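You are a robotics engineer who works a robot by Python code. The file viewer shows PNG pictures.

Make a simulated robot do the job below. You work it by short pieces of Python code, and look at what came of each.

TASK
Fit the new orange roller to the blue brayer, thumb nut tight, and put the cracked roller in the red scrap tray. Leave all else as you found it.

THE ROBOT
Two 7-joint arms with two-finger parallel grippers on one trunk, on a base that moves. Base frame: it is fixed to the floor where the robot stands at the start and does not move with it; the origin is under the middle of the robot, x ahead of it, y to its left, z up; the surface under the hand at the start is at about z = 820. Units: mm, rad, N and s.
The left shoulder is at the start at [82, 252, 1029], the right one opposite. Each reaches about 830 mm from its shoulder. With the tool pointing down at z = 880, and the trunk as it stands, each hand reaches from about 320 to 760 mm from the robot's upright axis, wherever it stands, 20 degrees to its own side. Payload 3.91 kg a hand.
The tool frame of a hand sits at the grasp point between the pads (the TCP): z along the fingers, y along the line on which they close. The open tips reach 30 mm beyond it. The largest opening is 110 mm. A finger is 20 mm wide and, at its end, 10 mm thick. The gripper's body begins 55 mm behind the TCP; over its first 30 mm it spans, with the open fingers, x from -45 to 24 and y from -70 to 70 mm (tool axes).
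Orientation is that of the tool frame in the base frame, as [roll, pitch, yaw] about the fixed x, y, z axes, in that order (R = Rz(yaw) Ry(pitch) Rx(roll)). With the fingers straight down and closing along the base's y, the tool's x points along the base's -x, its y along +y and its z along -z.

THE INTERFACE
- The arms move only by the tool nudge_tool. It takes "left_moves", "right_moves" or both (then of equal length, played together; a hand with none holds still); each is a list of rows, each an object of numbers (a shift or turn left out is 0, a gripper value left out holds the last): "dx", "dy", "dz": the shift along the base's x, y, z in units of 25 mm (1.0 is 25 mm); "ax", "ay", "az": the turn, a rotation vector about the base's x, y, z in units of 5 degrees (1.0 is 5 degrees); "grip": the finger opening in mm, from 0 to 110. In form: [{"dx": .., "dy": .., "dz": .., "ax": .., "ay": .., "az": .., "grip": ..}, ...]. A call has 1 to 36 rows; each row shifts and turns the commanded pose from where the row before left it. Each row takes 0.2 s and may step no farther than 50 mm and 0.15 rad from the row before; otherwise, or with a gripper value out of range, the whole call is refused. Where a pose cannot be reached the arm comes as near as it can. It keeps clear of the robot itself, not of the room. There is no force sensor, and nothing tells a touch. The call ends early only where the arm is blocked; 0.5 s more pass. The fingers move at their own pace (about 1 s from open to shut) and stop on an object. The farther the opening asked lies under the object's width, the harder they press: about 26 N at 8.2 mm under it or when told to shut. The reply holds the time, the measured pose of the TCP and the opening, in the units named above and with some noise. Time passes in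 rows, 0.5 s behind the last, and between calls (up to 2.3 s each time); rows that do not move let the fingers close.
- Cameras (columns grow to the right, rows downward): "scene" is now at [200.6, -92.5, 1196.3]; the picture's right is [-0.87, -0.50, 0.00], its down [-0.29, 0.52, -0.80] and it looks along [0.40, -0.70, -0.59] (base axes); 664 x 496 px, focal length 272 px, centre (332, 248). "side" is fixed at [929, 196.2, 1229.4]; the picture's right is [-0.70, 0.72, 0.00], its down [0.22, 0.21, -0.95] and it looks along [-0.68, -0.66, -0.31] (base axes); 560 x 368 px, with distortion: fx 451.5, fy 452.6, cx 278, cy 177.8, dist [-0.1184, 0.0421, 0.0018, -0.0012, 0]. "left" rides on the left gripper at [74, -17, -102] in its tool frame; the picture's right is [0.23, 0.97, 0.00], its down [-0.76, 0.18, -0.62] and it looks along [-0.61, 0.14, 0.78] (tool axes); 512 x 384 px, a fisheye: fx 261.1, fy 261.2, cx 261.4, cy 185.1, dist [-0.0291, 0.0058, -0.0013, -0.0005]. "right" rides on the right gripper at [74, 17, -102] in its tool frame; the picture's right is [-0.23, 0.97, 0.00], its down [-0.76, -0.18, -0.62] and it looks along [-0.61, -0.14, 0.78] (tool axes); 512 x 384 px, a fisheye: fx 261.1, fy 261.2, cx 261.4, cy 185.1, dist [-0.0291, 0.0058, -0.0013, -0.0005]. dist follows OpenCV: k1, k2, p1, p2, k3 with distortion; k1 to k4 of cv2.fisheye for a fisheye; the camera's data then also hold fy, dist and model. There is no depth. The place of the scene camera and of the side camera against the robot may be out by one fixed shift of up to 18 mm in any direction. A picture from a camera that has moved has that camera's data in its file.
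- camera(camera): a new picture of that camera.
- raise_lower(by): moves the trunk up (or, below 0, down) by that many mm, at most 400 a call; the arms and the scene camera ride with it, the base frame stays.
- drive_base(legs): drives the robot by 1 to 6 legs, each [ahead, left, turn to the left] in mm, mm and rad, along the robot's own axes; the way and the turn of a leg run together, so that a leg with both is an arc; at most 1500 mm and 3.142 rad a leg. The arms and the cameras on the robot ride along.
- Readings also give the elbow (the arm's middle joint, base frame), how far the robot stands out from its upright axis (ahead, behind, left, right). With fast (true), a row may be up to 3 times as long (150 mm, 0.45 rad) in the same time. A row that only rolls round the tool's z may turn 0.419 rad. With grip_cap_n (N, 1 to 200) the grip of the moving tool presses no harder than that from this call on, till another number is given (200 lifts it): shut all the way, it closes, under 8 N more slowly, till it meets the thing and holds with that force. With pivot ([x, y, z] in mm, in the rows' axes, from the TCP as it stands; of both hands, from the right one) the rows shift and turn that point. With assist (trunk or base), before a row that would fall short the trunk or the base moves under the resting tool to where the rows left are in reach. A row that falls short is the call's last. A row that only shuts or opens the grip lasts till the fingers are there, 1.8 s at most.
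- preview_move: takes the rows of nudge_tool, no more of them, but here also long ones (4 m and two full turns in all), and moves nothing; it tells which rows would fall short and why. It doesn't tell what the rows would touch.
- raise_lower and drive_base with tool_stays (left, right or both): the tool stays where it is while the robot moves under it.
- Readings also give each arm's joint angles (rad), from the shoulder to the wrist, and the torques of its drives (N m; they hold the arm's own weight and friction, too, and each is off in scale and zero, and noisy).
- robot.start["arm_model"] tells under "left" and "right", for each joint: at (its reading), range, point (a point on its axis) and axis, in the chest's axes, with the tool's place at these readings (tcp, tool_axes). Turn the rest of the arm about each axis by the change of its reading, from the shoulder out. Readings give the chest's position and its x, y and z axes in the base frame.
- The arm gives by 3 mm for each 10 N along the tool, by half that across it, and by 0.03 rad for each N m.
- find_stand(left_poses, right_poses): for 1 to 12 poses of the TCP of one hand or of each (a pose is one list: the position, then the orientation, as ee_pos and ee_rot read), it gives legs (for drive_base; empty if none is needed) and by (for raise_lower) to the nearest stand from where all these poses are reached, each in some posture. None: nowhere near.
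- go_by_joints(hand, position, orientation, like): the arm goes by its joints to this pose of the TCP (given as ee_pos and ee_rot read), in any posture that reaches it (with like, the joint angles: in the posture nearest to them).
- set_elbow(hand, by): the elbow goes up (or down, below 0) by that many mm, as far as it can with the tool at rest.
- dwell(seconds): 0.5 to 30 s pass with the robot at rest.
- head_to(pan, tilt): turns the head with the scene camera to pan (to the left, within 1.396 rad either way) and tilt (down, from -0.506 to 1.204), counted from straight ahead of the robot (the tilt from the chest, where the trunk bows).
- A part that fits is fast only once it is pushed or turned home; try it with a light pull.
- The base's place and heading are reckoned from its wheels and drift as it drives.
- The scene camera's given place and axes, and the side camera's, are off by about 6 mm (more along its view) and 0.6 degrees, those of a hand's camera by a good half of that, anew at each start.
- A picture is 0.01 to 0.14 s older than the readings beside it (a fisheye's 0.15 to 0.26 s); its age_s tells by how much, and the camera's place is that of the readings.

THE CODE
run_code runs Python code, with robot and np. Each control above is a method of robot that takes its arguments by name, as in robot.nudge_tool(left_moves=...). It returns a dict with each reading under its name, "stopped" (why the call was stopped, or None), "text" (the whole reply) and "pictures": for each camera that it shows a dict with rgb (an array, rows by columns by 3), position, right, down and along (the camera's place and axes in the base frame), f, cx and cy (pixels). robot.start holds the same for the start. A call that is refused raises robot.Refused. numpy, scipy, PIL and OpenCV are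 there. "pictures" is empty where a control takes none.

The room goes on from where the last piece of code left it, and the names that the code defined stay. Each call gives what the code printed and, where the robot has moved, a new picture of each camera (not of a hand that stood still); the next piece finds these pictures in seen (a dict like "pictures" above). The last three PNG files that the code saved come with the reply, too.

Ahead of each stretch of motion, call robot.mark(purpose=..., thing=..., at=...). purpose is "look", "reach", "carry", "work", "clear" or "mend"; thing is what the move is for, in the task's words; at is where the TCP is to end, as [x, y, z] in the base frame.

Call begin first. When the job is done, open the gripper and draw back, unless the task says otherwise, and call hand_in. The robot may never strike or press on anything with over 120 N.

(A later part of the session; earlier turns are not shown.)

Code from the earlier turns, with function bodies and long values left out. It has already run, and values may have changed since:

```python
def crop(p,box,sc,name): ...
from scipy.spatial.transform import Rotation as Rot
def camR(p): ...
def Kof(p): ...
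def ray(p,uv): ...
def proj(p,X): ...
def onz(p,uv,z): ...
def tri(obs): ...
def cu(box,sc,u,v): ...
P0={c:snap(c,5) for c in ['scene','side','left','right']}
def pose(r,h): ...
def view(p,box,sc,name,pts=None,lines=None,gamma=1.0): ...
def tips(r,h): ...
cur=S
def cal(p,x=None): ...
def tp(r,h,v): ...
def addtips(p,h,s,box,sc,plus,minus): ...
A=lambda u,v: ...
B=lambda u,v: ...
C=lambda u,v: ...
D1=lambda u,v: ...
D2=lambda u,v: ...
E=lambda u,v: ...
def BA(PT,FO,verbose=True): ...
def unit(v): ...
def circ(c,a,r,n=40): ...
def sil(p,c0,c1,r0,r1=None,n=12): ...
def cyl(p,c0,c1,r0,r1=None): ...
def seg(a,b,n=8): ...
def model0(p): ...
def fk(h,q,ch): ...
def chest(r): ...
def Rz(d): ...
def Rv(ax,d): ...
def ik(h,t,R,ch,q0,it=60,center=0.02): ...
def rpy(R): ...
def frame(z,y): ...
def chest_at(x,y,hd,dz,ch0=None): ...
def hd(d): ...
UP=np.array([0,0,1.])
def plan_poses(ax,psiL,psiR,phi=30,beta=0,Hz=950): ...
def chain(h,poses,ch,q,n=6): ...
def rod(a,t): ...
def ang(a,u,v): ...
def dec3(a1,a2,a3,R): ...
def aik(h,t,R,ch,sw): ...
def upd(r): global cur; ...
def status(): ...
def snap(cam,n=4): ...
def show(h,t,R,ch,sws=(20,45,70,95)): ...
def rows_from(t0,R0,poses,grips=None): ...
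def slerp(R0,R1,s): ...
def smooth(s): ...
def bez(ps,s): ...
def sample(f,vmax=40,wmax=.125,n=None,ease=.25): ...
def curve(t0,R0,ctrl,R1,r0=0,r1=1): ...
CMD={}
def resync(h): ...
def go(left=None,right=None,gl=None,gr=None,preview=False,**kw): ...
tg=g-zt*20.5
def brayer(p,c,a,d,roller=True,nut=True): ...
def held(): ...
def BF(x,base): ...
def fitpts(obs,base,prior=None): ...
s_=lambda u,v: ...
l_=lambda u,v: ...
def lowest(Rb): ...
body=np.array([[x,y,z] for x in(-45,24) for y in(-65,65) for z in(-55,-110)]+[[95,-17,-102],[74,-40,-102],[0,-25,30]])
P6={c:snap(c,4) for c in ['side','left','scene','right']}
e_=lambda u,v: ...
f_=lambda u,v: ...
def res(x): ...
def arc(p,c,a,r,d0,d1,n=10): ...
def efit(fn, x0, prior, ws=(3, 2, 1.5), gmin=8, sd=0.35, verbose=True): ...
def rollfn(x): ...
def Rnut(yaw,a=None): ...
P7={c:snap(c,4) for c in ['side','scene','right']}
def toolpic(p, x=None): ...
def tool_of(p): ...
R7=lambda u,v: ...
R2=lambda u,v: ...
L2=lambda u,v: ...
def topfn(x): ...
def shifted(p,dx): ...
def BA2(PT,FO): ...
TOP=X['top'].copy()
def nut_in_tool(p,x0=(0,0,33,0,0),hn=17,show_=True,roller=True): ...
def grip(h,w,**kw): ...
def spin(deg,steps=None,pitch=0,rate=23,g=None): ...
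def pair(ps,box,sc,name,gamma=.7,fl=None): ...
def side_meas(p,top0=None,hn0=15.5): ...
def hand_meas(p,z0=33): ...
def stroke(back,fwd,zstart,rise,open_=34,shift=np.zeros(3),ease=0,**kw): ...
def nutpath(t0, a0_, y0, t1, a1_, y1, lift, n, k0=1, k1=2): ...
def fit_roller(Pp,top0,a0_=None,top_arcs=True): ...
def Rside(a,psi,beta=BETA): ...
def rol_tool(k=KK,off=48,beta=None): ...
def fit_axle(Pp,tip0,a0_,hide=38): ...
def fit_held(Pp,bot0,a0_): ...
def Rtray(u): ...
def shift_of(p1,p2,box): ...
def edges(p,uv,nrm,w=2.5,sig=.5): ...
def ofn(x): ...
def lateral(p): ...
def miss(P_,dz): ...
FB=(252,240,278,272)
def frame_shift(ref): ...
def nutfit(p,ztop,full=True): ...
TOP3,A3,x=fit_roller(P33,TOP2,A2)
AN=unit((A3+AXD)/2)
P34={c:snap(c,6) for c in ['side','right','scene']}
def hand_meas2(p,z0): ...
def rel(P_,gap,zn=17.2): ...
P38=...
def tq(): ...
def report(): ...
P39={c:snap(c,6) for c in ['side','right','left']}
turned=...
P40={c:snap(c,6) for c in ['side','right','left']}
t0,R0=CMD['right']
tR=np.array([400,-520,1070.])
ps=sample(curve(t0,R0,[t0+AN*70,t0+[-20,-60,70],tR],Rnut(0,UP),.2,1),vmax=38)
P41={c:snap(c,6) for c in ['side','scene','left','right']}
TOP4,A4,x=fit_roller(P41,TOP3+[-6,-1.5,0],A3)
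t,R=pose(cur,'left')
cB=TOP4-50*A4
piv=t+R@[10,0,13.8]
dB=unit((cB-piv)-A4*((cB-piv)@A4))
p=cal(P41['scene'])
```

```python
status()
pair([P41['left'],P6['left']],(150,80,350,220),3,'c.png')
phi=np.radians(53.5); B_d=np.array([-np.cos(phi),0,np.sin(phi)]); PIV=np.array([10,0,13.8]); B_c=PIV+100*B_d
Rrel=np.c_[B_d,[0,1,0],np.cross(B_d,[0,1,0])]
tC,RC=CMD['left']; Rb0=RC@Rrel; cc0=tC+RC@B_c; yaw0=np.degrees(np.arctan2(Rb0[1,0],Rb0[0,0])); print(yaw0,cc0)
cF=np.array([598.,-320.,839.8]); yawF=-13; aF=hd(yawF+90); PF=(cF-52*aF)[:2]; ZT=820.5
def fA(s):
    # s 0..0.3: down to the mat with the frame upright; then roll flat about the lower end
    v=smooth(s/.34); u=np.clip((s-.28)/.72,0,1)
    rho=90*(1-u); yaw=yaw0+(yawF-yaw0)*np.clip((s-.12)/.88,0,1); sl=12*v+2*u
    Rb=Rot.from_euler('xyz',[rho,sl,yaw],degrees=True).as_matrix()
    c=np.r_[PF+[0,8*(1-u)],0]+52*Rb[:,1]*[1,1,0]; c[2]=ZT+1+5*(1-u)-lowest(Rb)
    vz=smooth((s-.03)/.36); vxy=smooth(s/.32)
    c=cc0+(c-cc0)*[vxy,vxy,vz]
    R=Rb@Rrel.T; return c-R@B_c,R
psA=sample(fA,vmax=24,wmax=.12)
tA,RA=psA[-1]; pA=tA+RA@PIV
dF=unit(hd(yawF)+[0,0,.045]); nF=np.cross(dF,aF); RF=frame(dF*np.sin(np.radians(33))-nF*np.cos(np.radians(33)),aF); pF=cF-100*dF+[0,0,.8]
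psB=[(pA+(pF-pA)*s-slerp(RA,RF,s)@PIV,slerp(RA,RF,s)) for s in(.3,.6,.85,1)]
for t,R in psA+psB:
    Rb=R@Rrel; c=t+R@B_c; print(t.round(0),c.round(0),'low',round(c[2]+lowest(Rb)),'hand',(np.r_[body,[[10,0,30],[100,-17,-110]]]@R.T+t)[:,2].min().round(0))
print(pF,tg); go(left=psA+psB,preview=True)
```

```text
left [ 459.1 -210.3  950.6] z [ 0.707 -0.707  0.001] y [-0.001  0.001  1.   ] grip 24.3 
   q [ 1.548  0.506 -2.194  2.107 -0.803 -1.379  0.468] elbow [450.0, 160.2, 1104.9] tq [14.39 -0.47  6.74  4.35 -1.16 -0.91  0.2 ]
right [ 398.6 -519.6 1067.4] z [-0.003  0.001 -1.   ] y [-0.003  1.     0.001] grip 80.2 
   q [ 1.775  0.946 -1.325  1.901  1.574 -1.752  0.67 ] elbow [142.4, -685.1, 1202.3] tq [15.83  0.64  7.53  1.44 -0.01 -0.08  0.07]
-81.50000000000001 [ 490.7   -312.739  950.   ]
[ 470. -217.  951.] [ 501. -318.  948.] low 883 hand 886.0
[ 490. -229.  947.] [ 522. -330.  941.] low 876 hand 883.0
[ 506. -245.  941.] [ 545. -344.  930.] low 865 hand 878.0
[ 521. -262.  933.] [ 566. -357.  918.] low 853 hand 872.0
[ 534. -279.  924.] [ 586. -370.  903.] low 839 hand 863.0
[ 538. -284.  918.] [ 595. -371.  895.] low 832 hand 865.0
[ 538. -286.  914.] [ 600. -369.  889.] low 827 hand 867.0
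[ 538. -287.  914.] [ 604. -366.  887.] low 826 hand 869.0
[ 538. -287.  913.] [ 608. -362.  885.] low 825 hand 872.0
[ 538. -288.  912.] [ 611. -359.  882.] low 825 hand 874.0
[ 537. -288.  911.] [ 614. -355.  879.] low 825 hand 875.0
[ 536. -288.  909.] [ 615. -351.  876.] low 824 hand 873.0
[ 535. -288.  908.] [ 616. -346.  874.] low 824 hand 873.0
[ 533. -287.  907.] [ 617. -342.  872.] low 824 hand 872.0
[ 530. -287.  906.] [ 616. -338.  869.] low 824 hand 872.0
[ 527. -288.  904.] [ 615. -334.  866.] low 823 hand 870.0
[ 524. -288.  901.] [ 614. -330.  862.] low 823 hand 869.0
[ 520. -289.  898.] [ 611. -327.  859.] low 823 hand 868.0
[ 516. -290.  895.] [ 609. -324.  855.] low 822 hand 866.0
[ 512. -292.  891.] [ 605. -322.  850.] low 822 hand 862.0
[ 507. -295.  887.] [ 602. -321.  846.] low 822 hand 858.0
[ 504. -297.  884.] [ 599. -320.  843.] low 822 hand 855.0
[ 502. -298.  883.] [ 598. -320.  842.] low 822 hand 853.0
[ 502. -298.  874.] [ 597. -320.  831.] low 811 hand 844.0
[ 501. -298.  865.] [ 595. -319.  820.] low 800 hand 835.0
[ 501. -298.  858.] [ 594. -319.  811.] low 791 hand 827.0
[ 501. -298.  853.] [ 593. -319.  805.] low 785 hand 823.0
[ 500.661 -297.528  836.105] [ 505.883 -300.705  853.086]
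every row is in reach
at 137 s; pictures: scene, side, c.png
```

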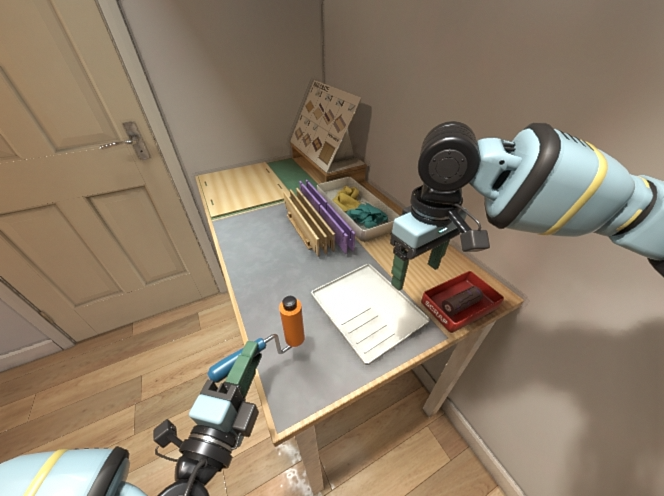

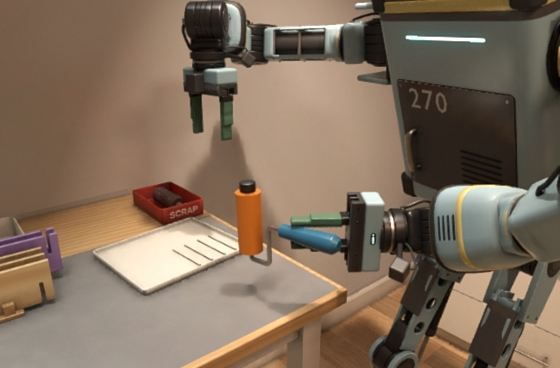

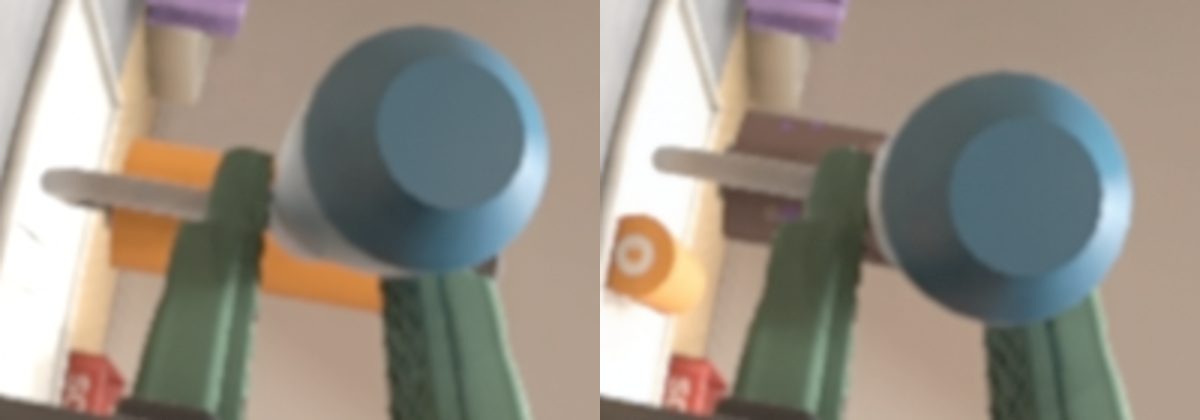

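```python
robot.mark(purpose='carry',thing='blue brayer',at=psB[-1][0].tolist())
go(left=psA+psB[:3]); print(cur['left_joint torques'])
P42={c:snap(c,4) for c in ['side','left']}
for n,c,box,sc in [('b.png','left',(100,0,420,260),3),('c.png','side',(160,190,360,350),6)]:
    p=cal(P42[c]); view(p,box,sc,n,lines=brayer(p,cF,aF,dF),gamma=.8)
```

```text
left 26 rows; at [ 502.  -296.9  859. ] err [1.  0.7 1.4] [-0.14 -0.07 -0.13] grip 23.9 q [ 1.05  0.07 -1.23  1.58  0.12 -1.57  1.26]
[13.63, -5.39, 4.7, 5.76, -0.36, -0.12, 0.16]
at 143 s; pictures: scene, left, side, b.png, c.png
```

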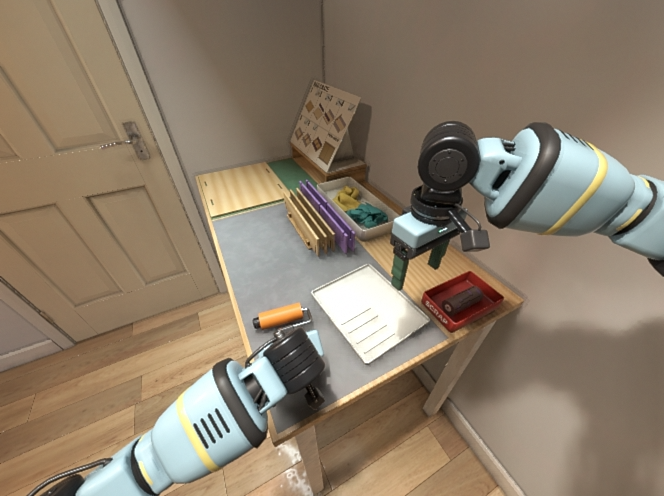

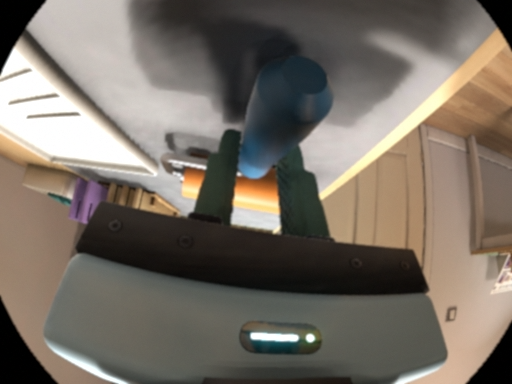

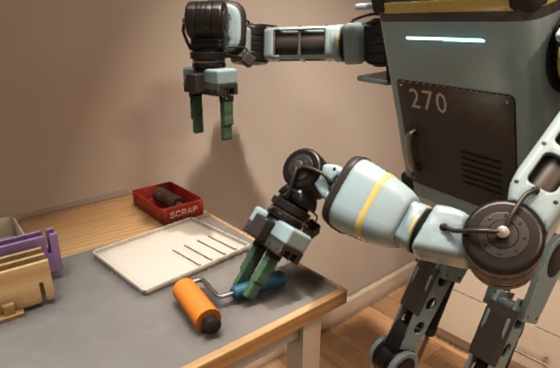

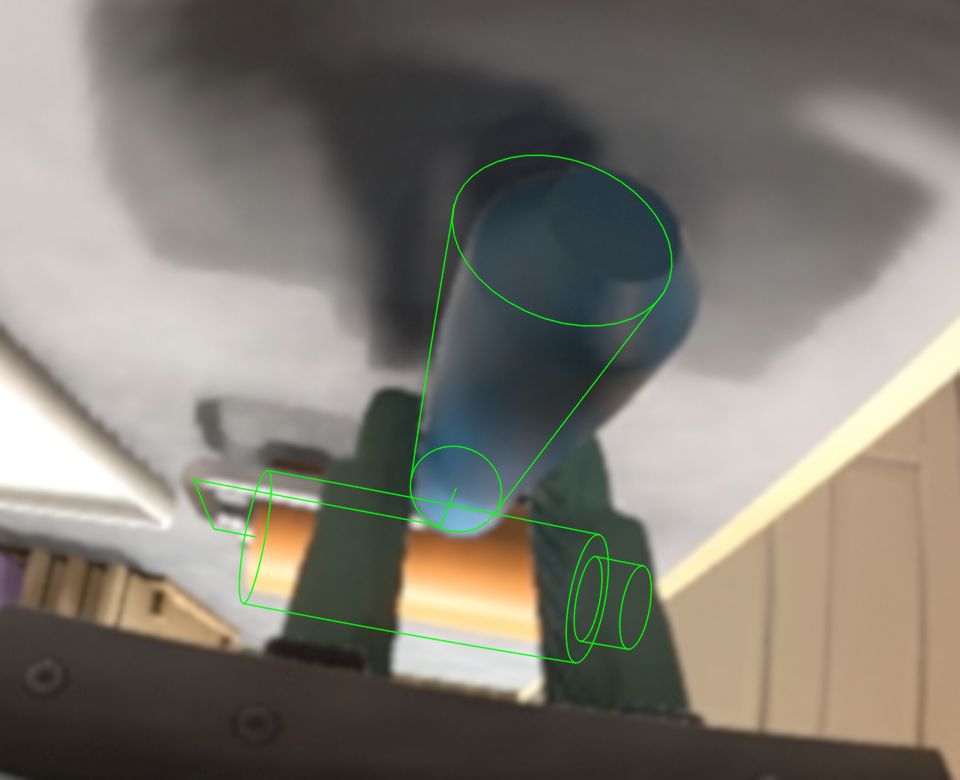

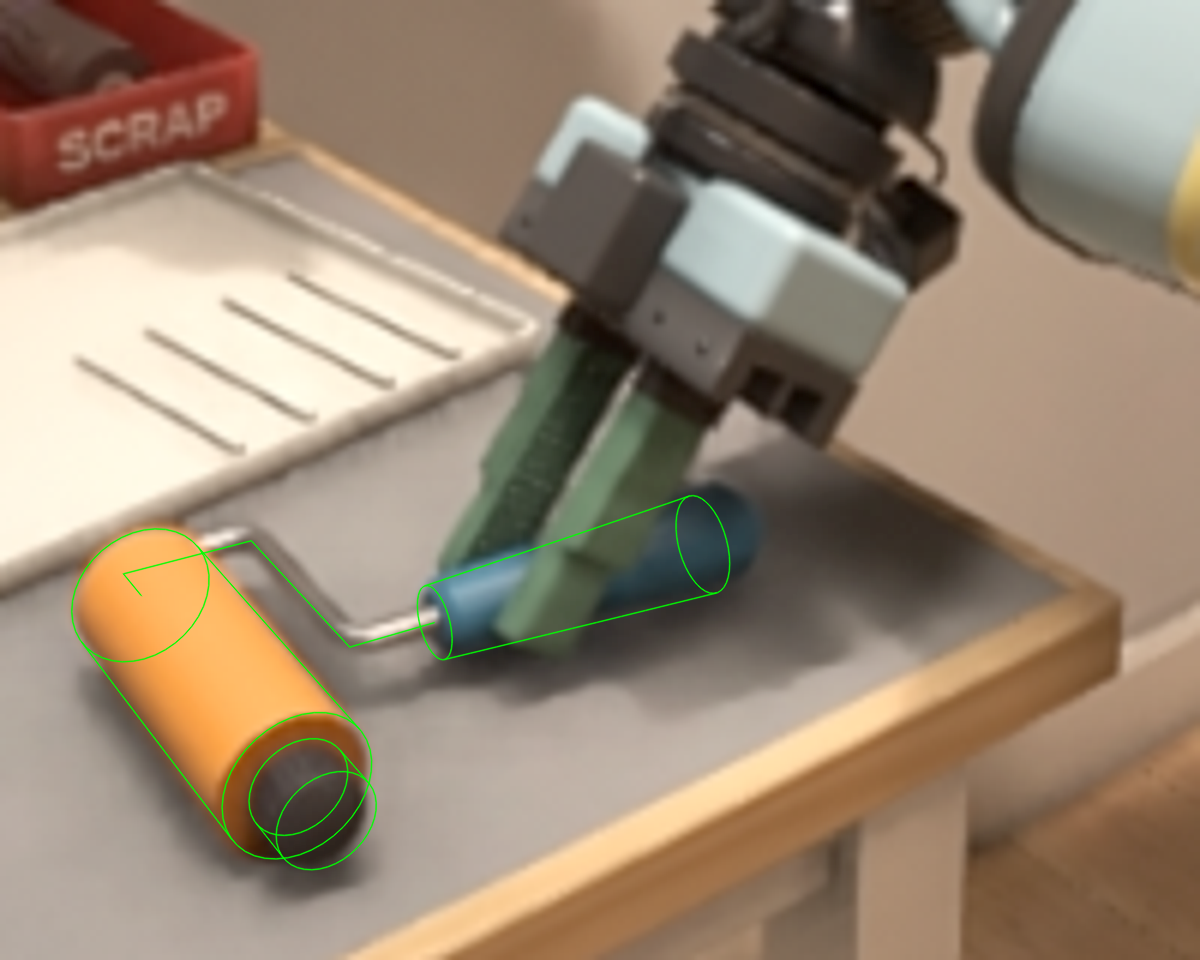

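```python
tF,RF_=psB[-1]; tF=tF+[0,0,.7]
go(left=[(tF,RF_)]); print(cur['left_joint torques'])
tE=np.array([430,-230,1020.])
robot.mark(purpose='clear',thing='blue brayer',at=tE.tolist())
ps=sample(curve(tF,RF_,[tF-RF_[:,2]*40+[0,0,35],tE-[0,10,50],tE],slerp(RF_,Rnut(-13,UP),.5),.25,1),vmax=34)
go(left=[(tF,RF_)]+ps,gl=[52]+[None]*2+[80]*(len(ps)-2))
r=upd(robot.dwell(seconds=1.0))
P43={c:snap(c,5) for c in ['side','left','scene','right']}
pair([P43['side'],P0['side']],(80,170,360,350),3,'a.png',gamma=.9)
view(P43['scene'],(220,230,540,410),4,'b.png'); view(P43['left'],(100,0,420,240),4,'c.png');
```

```text
left 1 rows; at [ 501.2 -297.   855.4] err [0.4 0.6 1.6] [-0.15 -0.32  0.08] grip 23.8 q [ 1.04  0.07 -1.23  1.57  0.12 -1.57  1.26]
[11.72, -4.47, 4.14, 5.01, 0.33, -0.02, 0.05]
left 9 rows; at [ 430.2 -229.4 1020. ] err [0.2 0.6 0. ] [-0.3   0.04 -0.2 ] grip 80.0 q [ 1.43  0.21 -1.19  2.01  0.93 -2.    1.56]
at 147 s; pictures: scene, left, side, a.png, b.png, c.png
```

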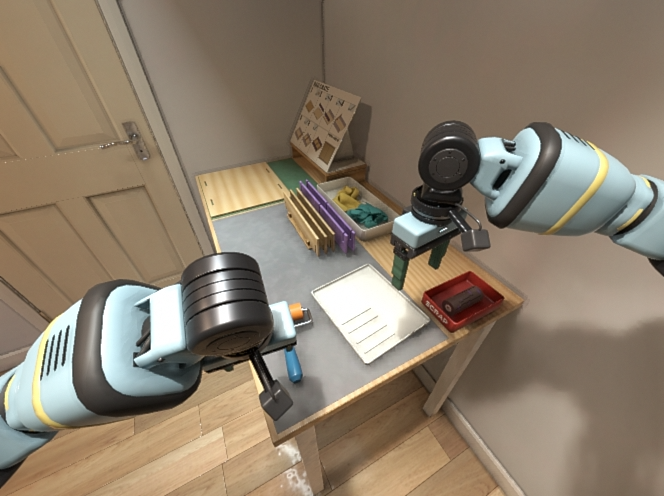

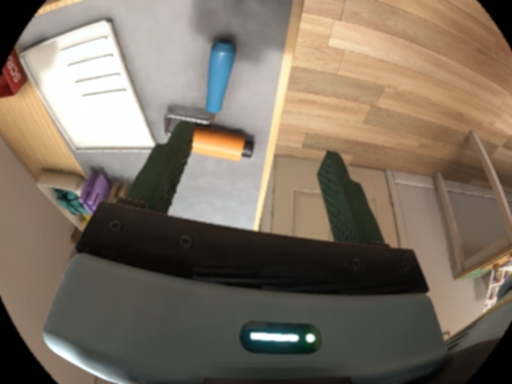

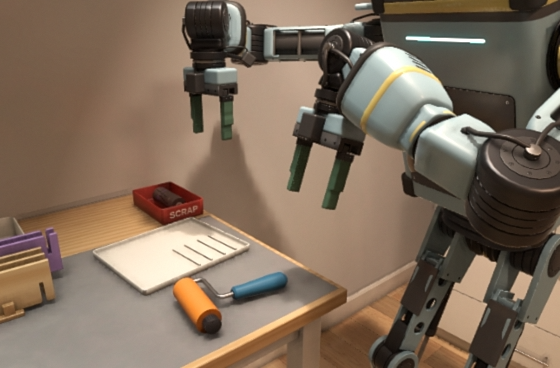

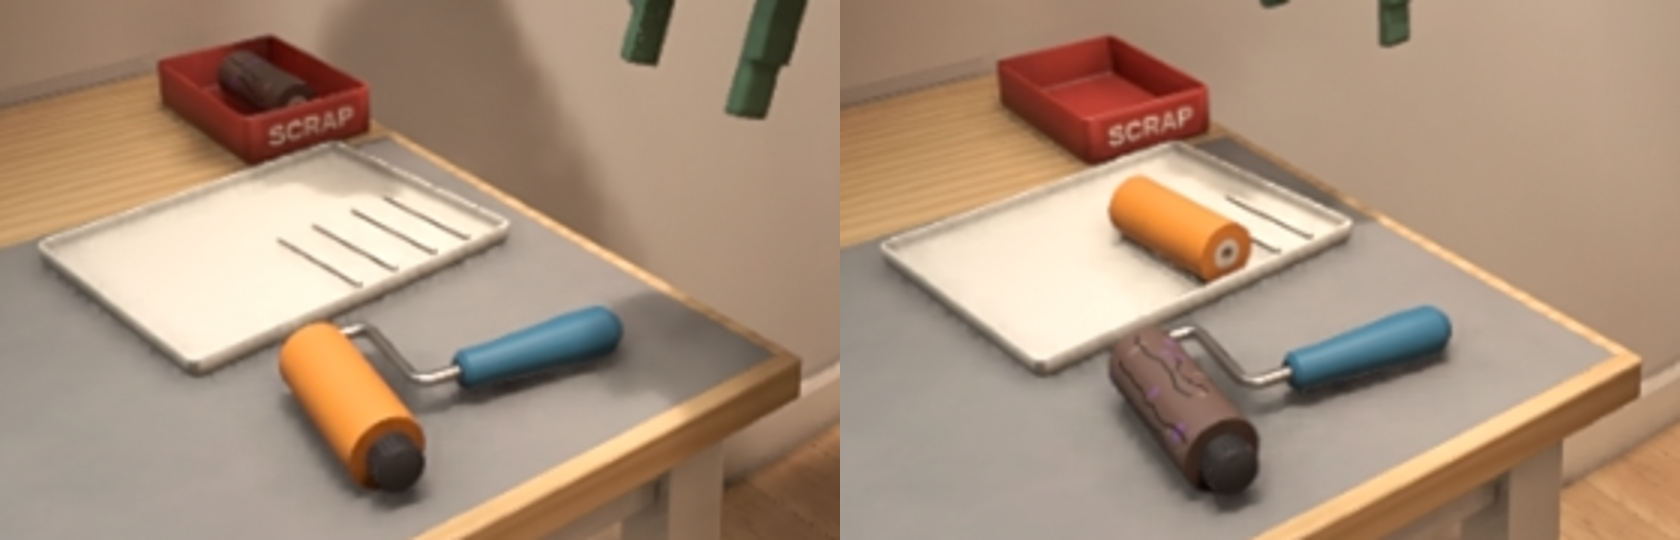

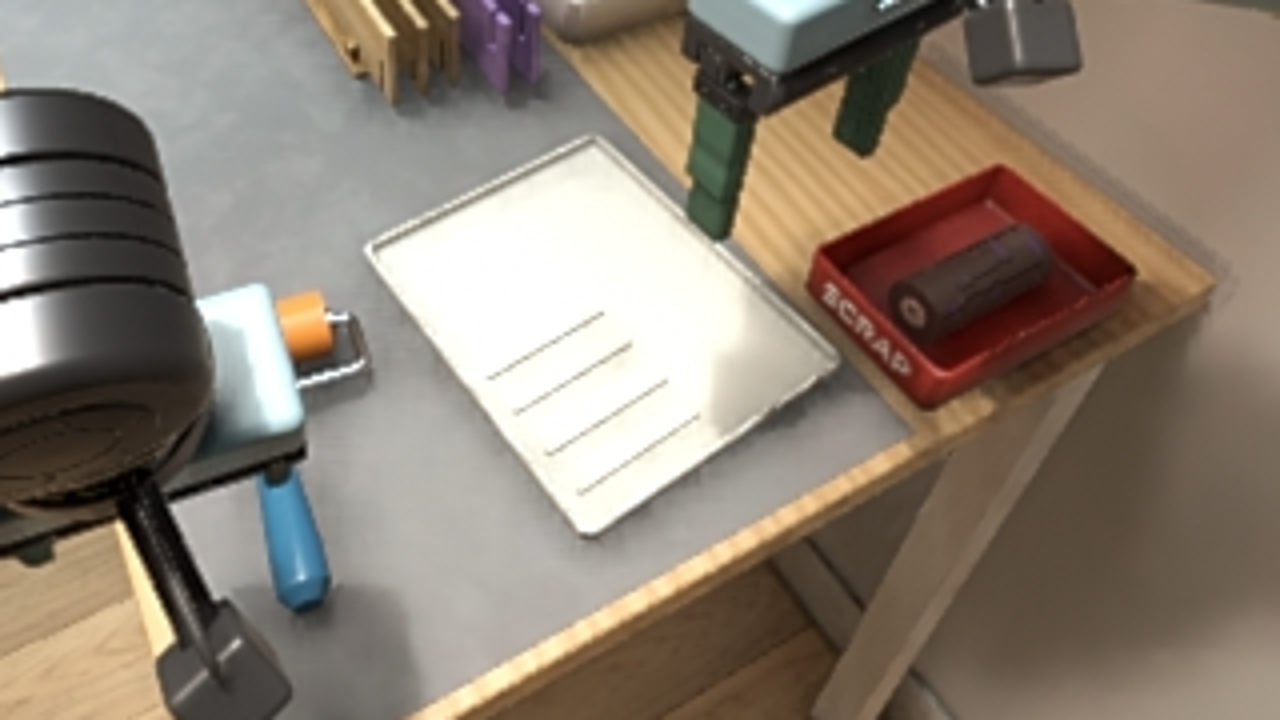

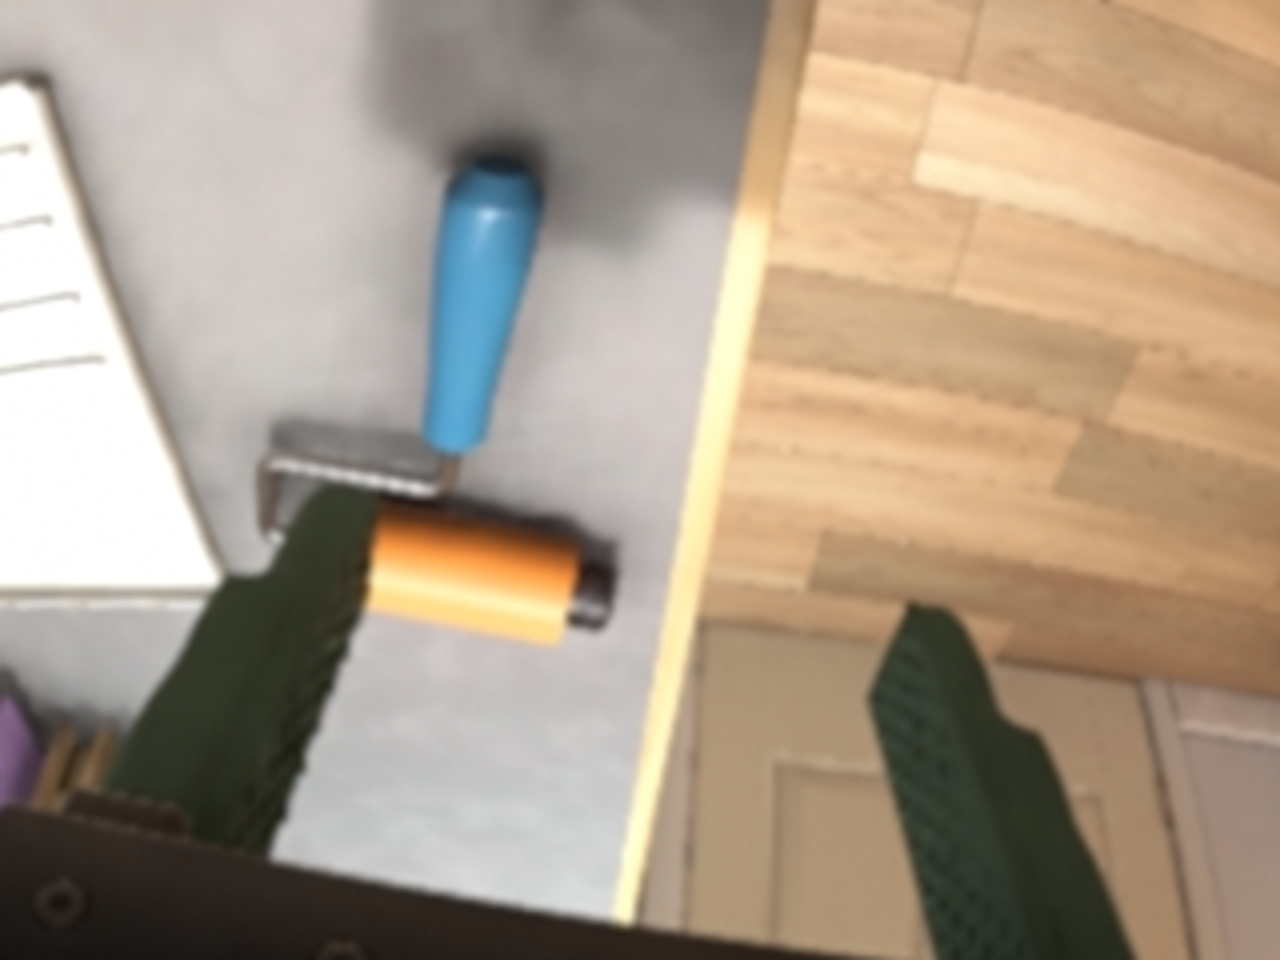

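Request:
hand_in()

```text
Handed in.
```

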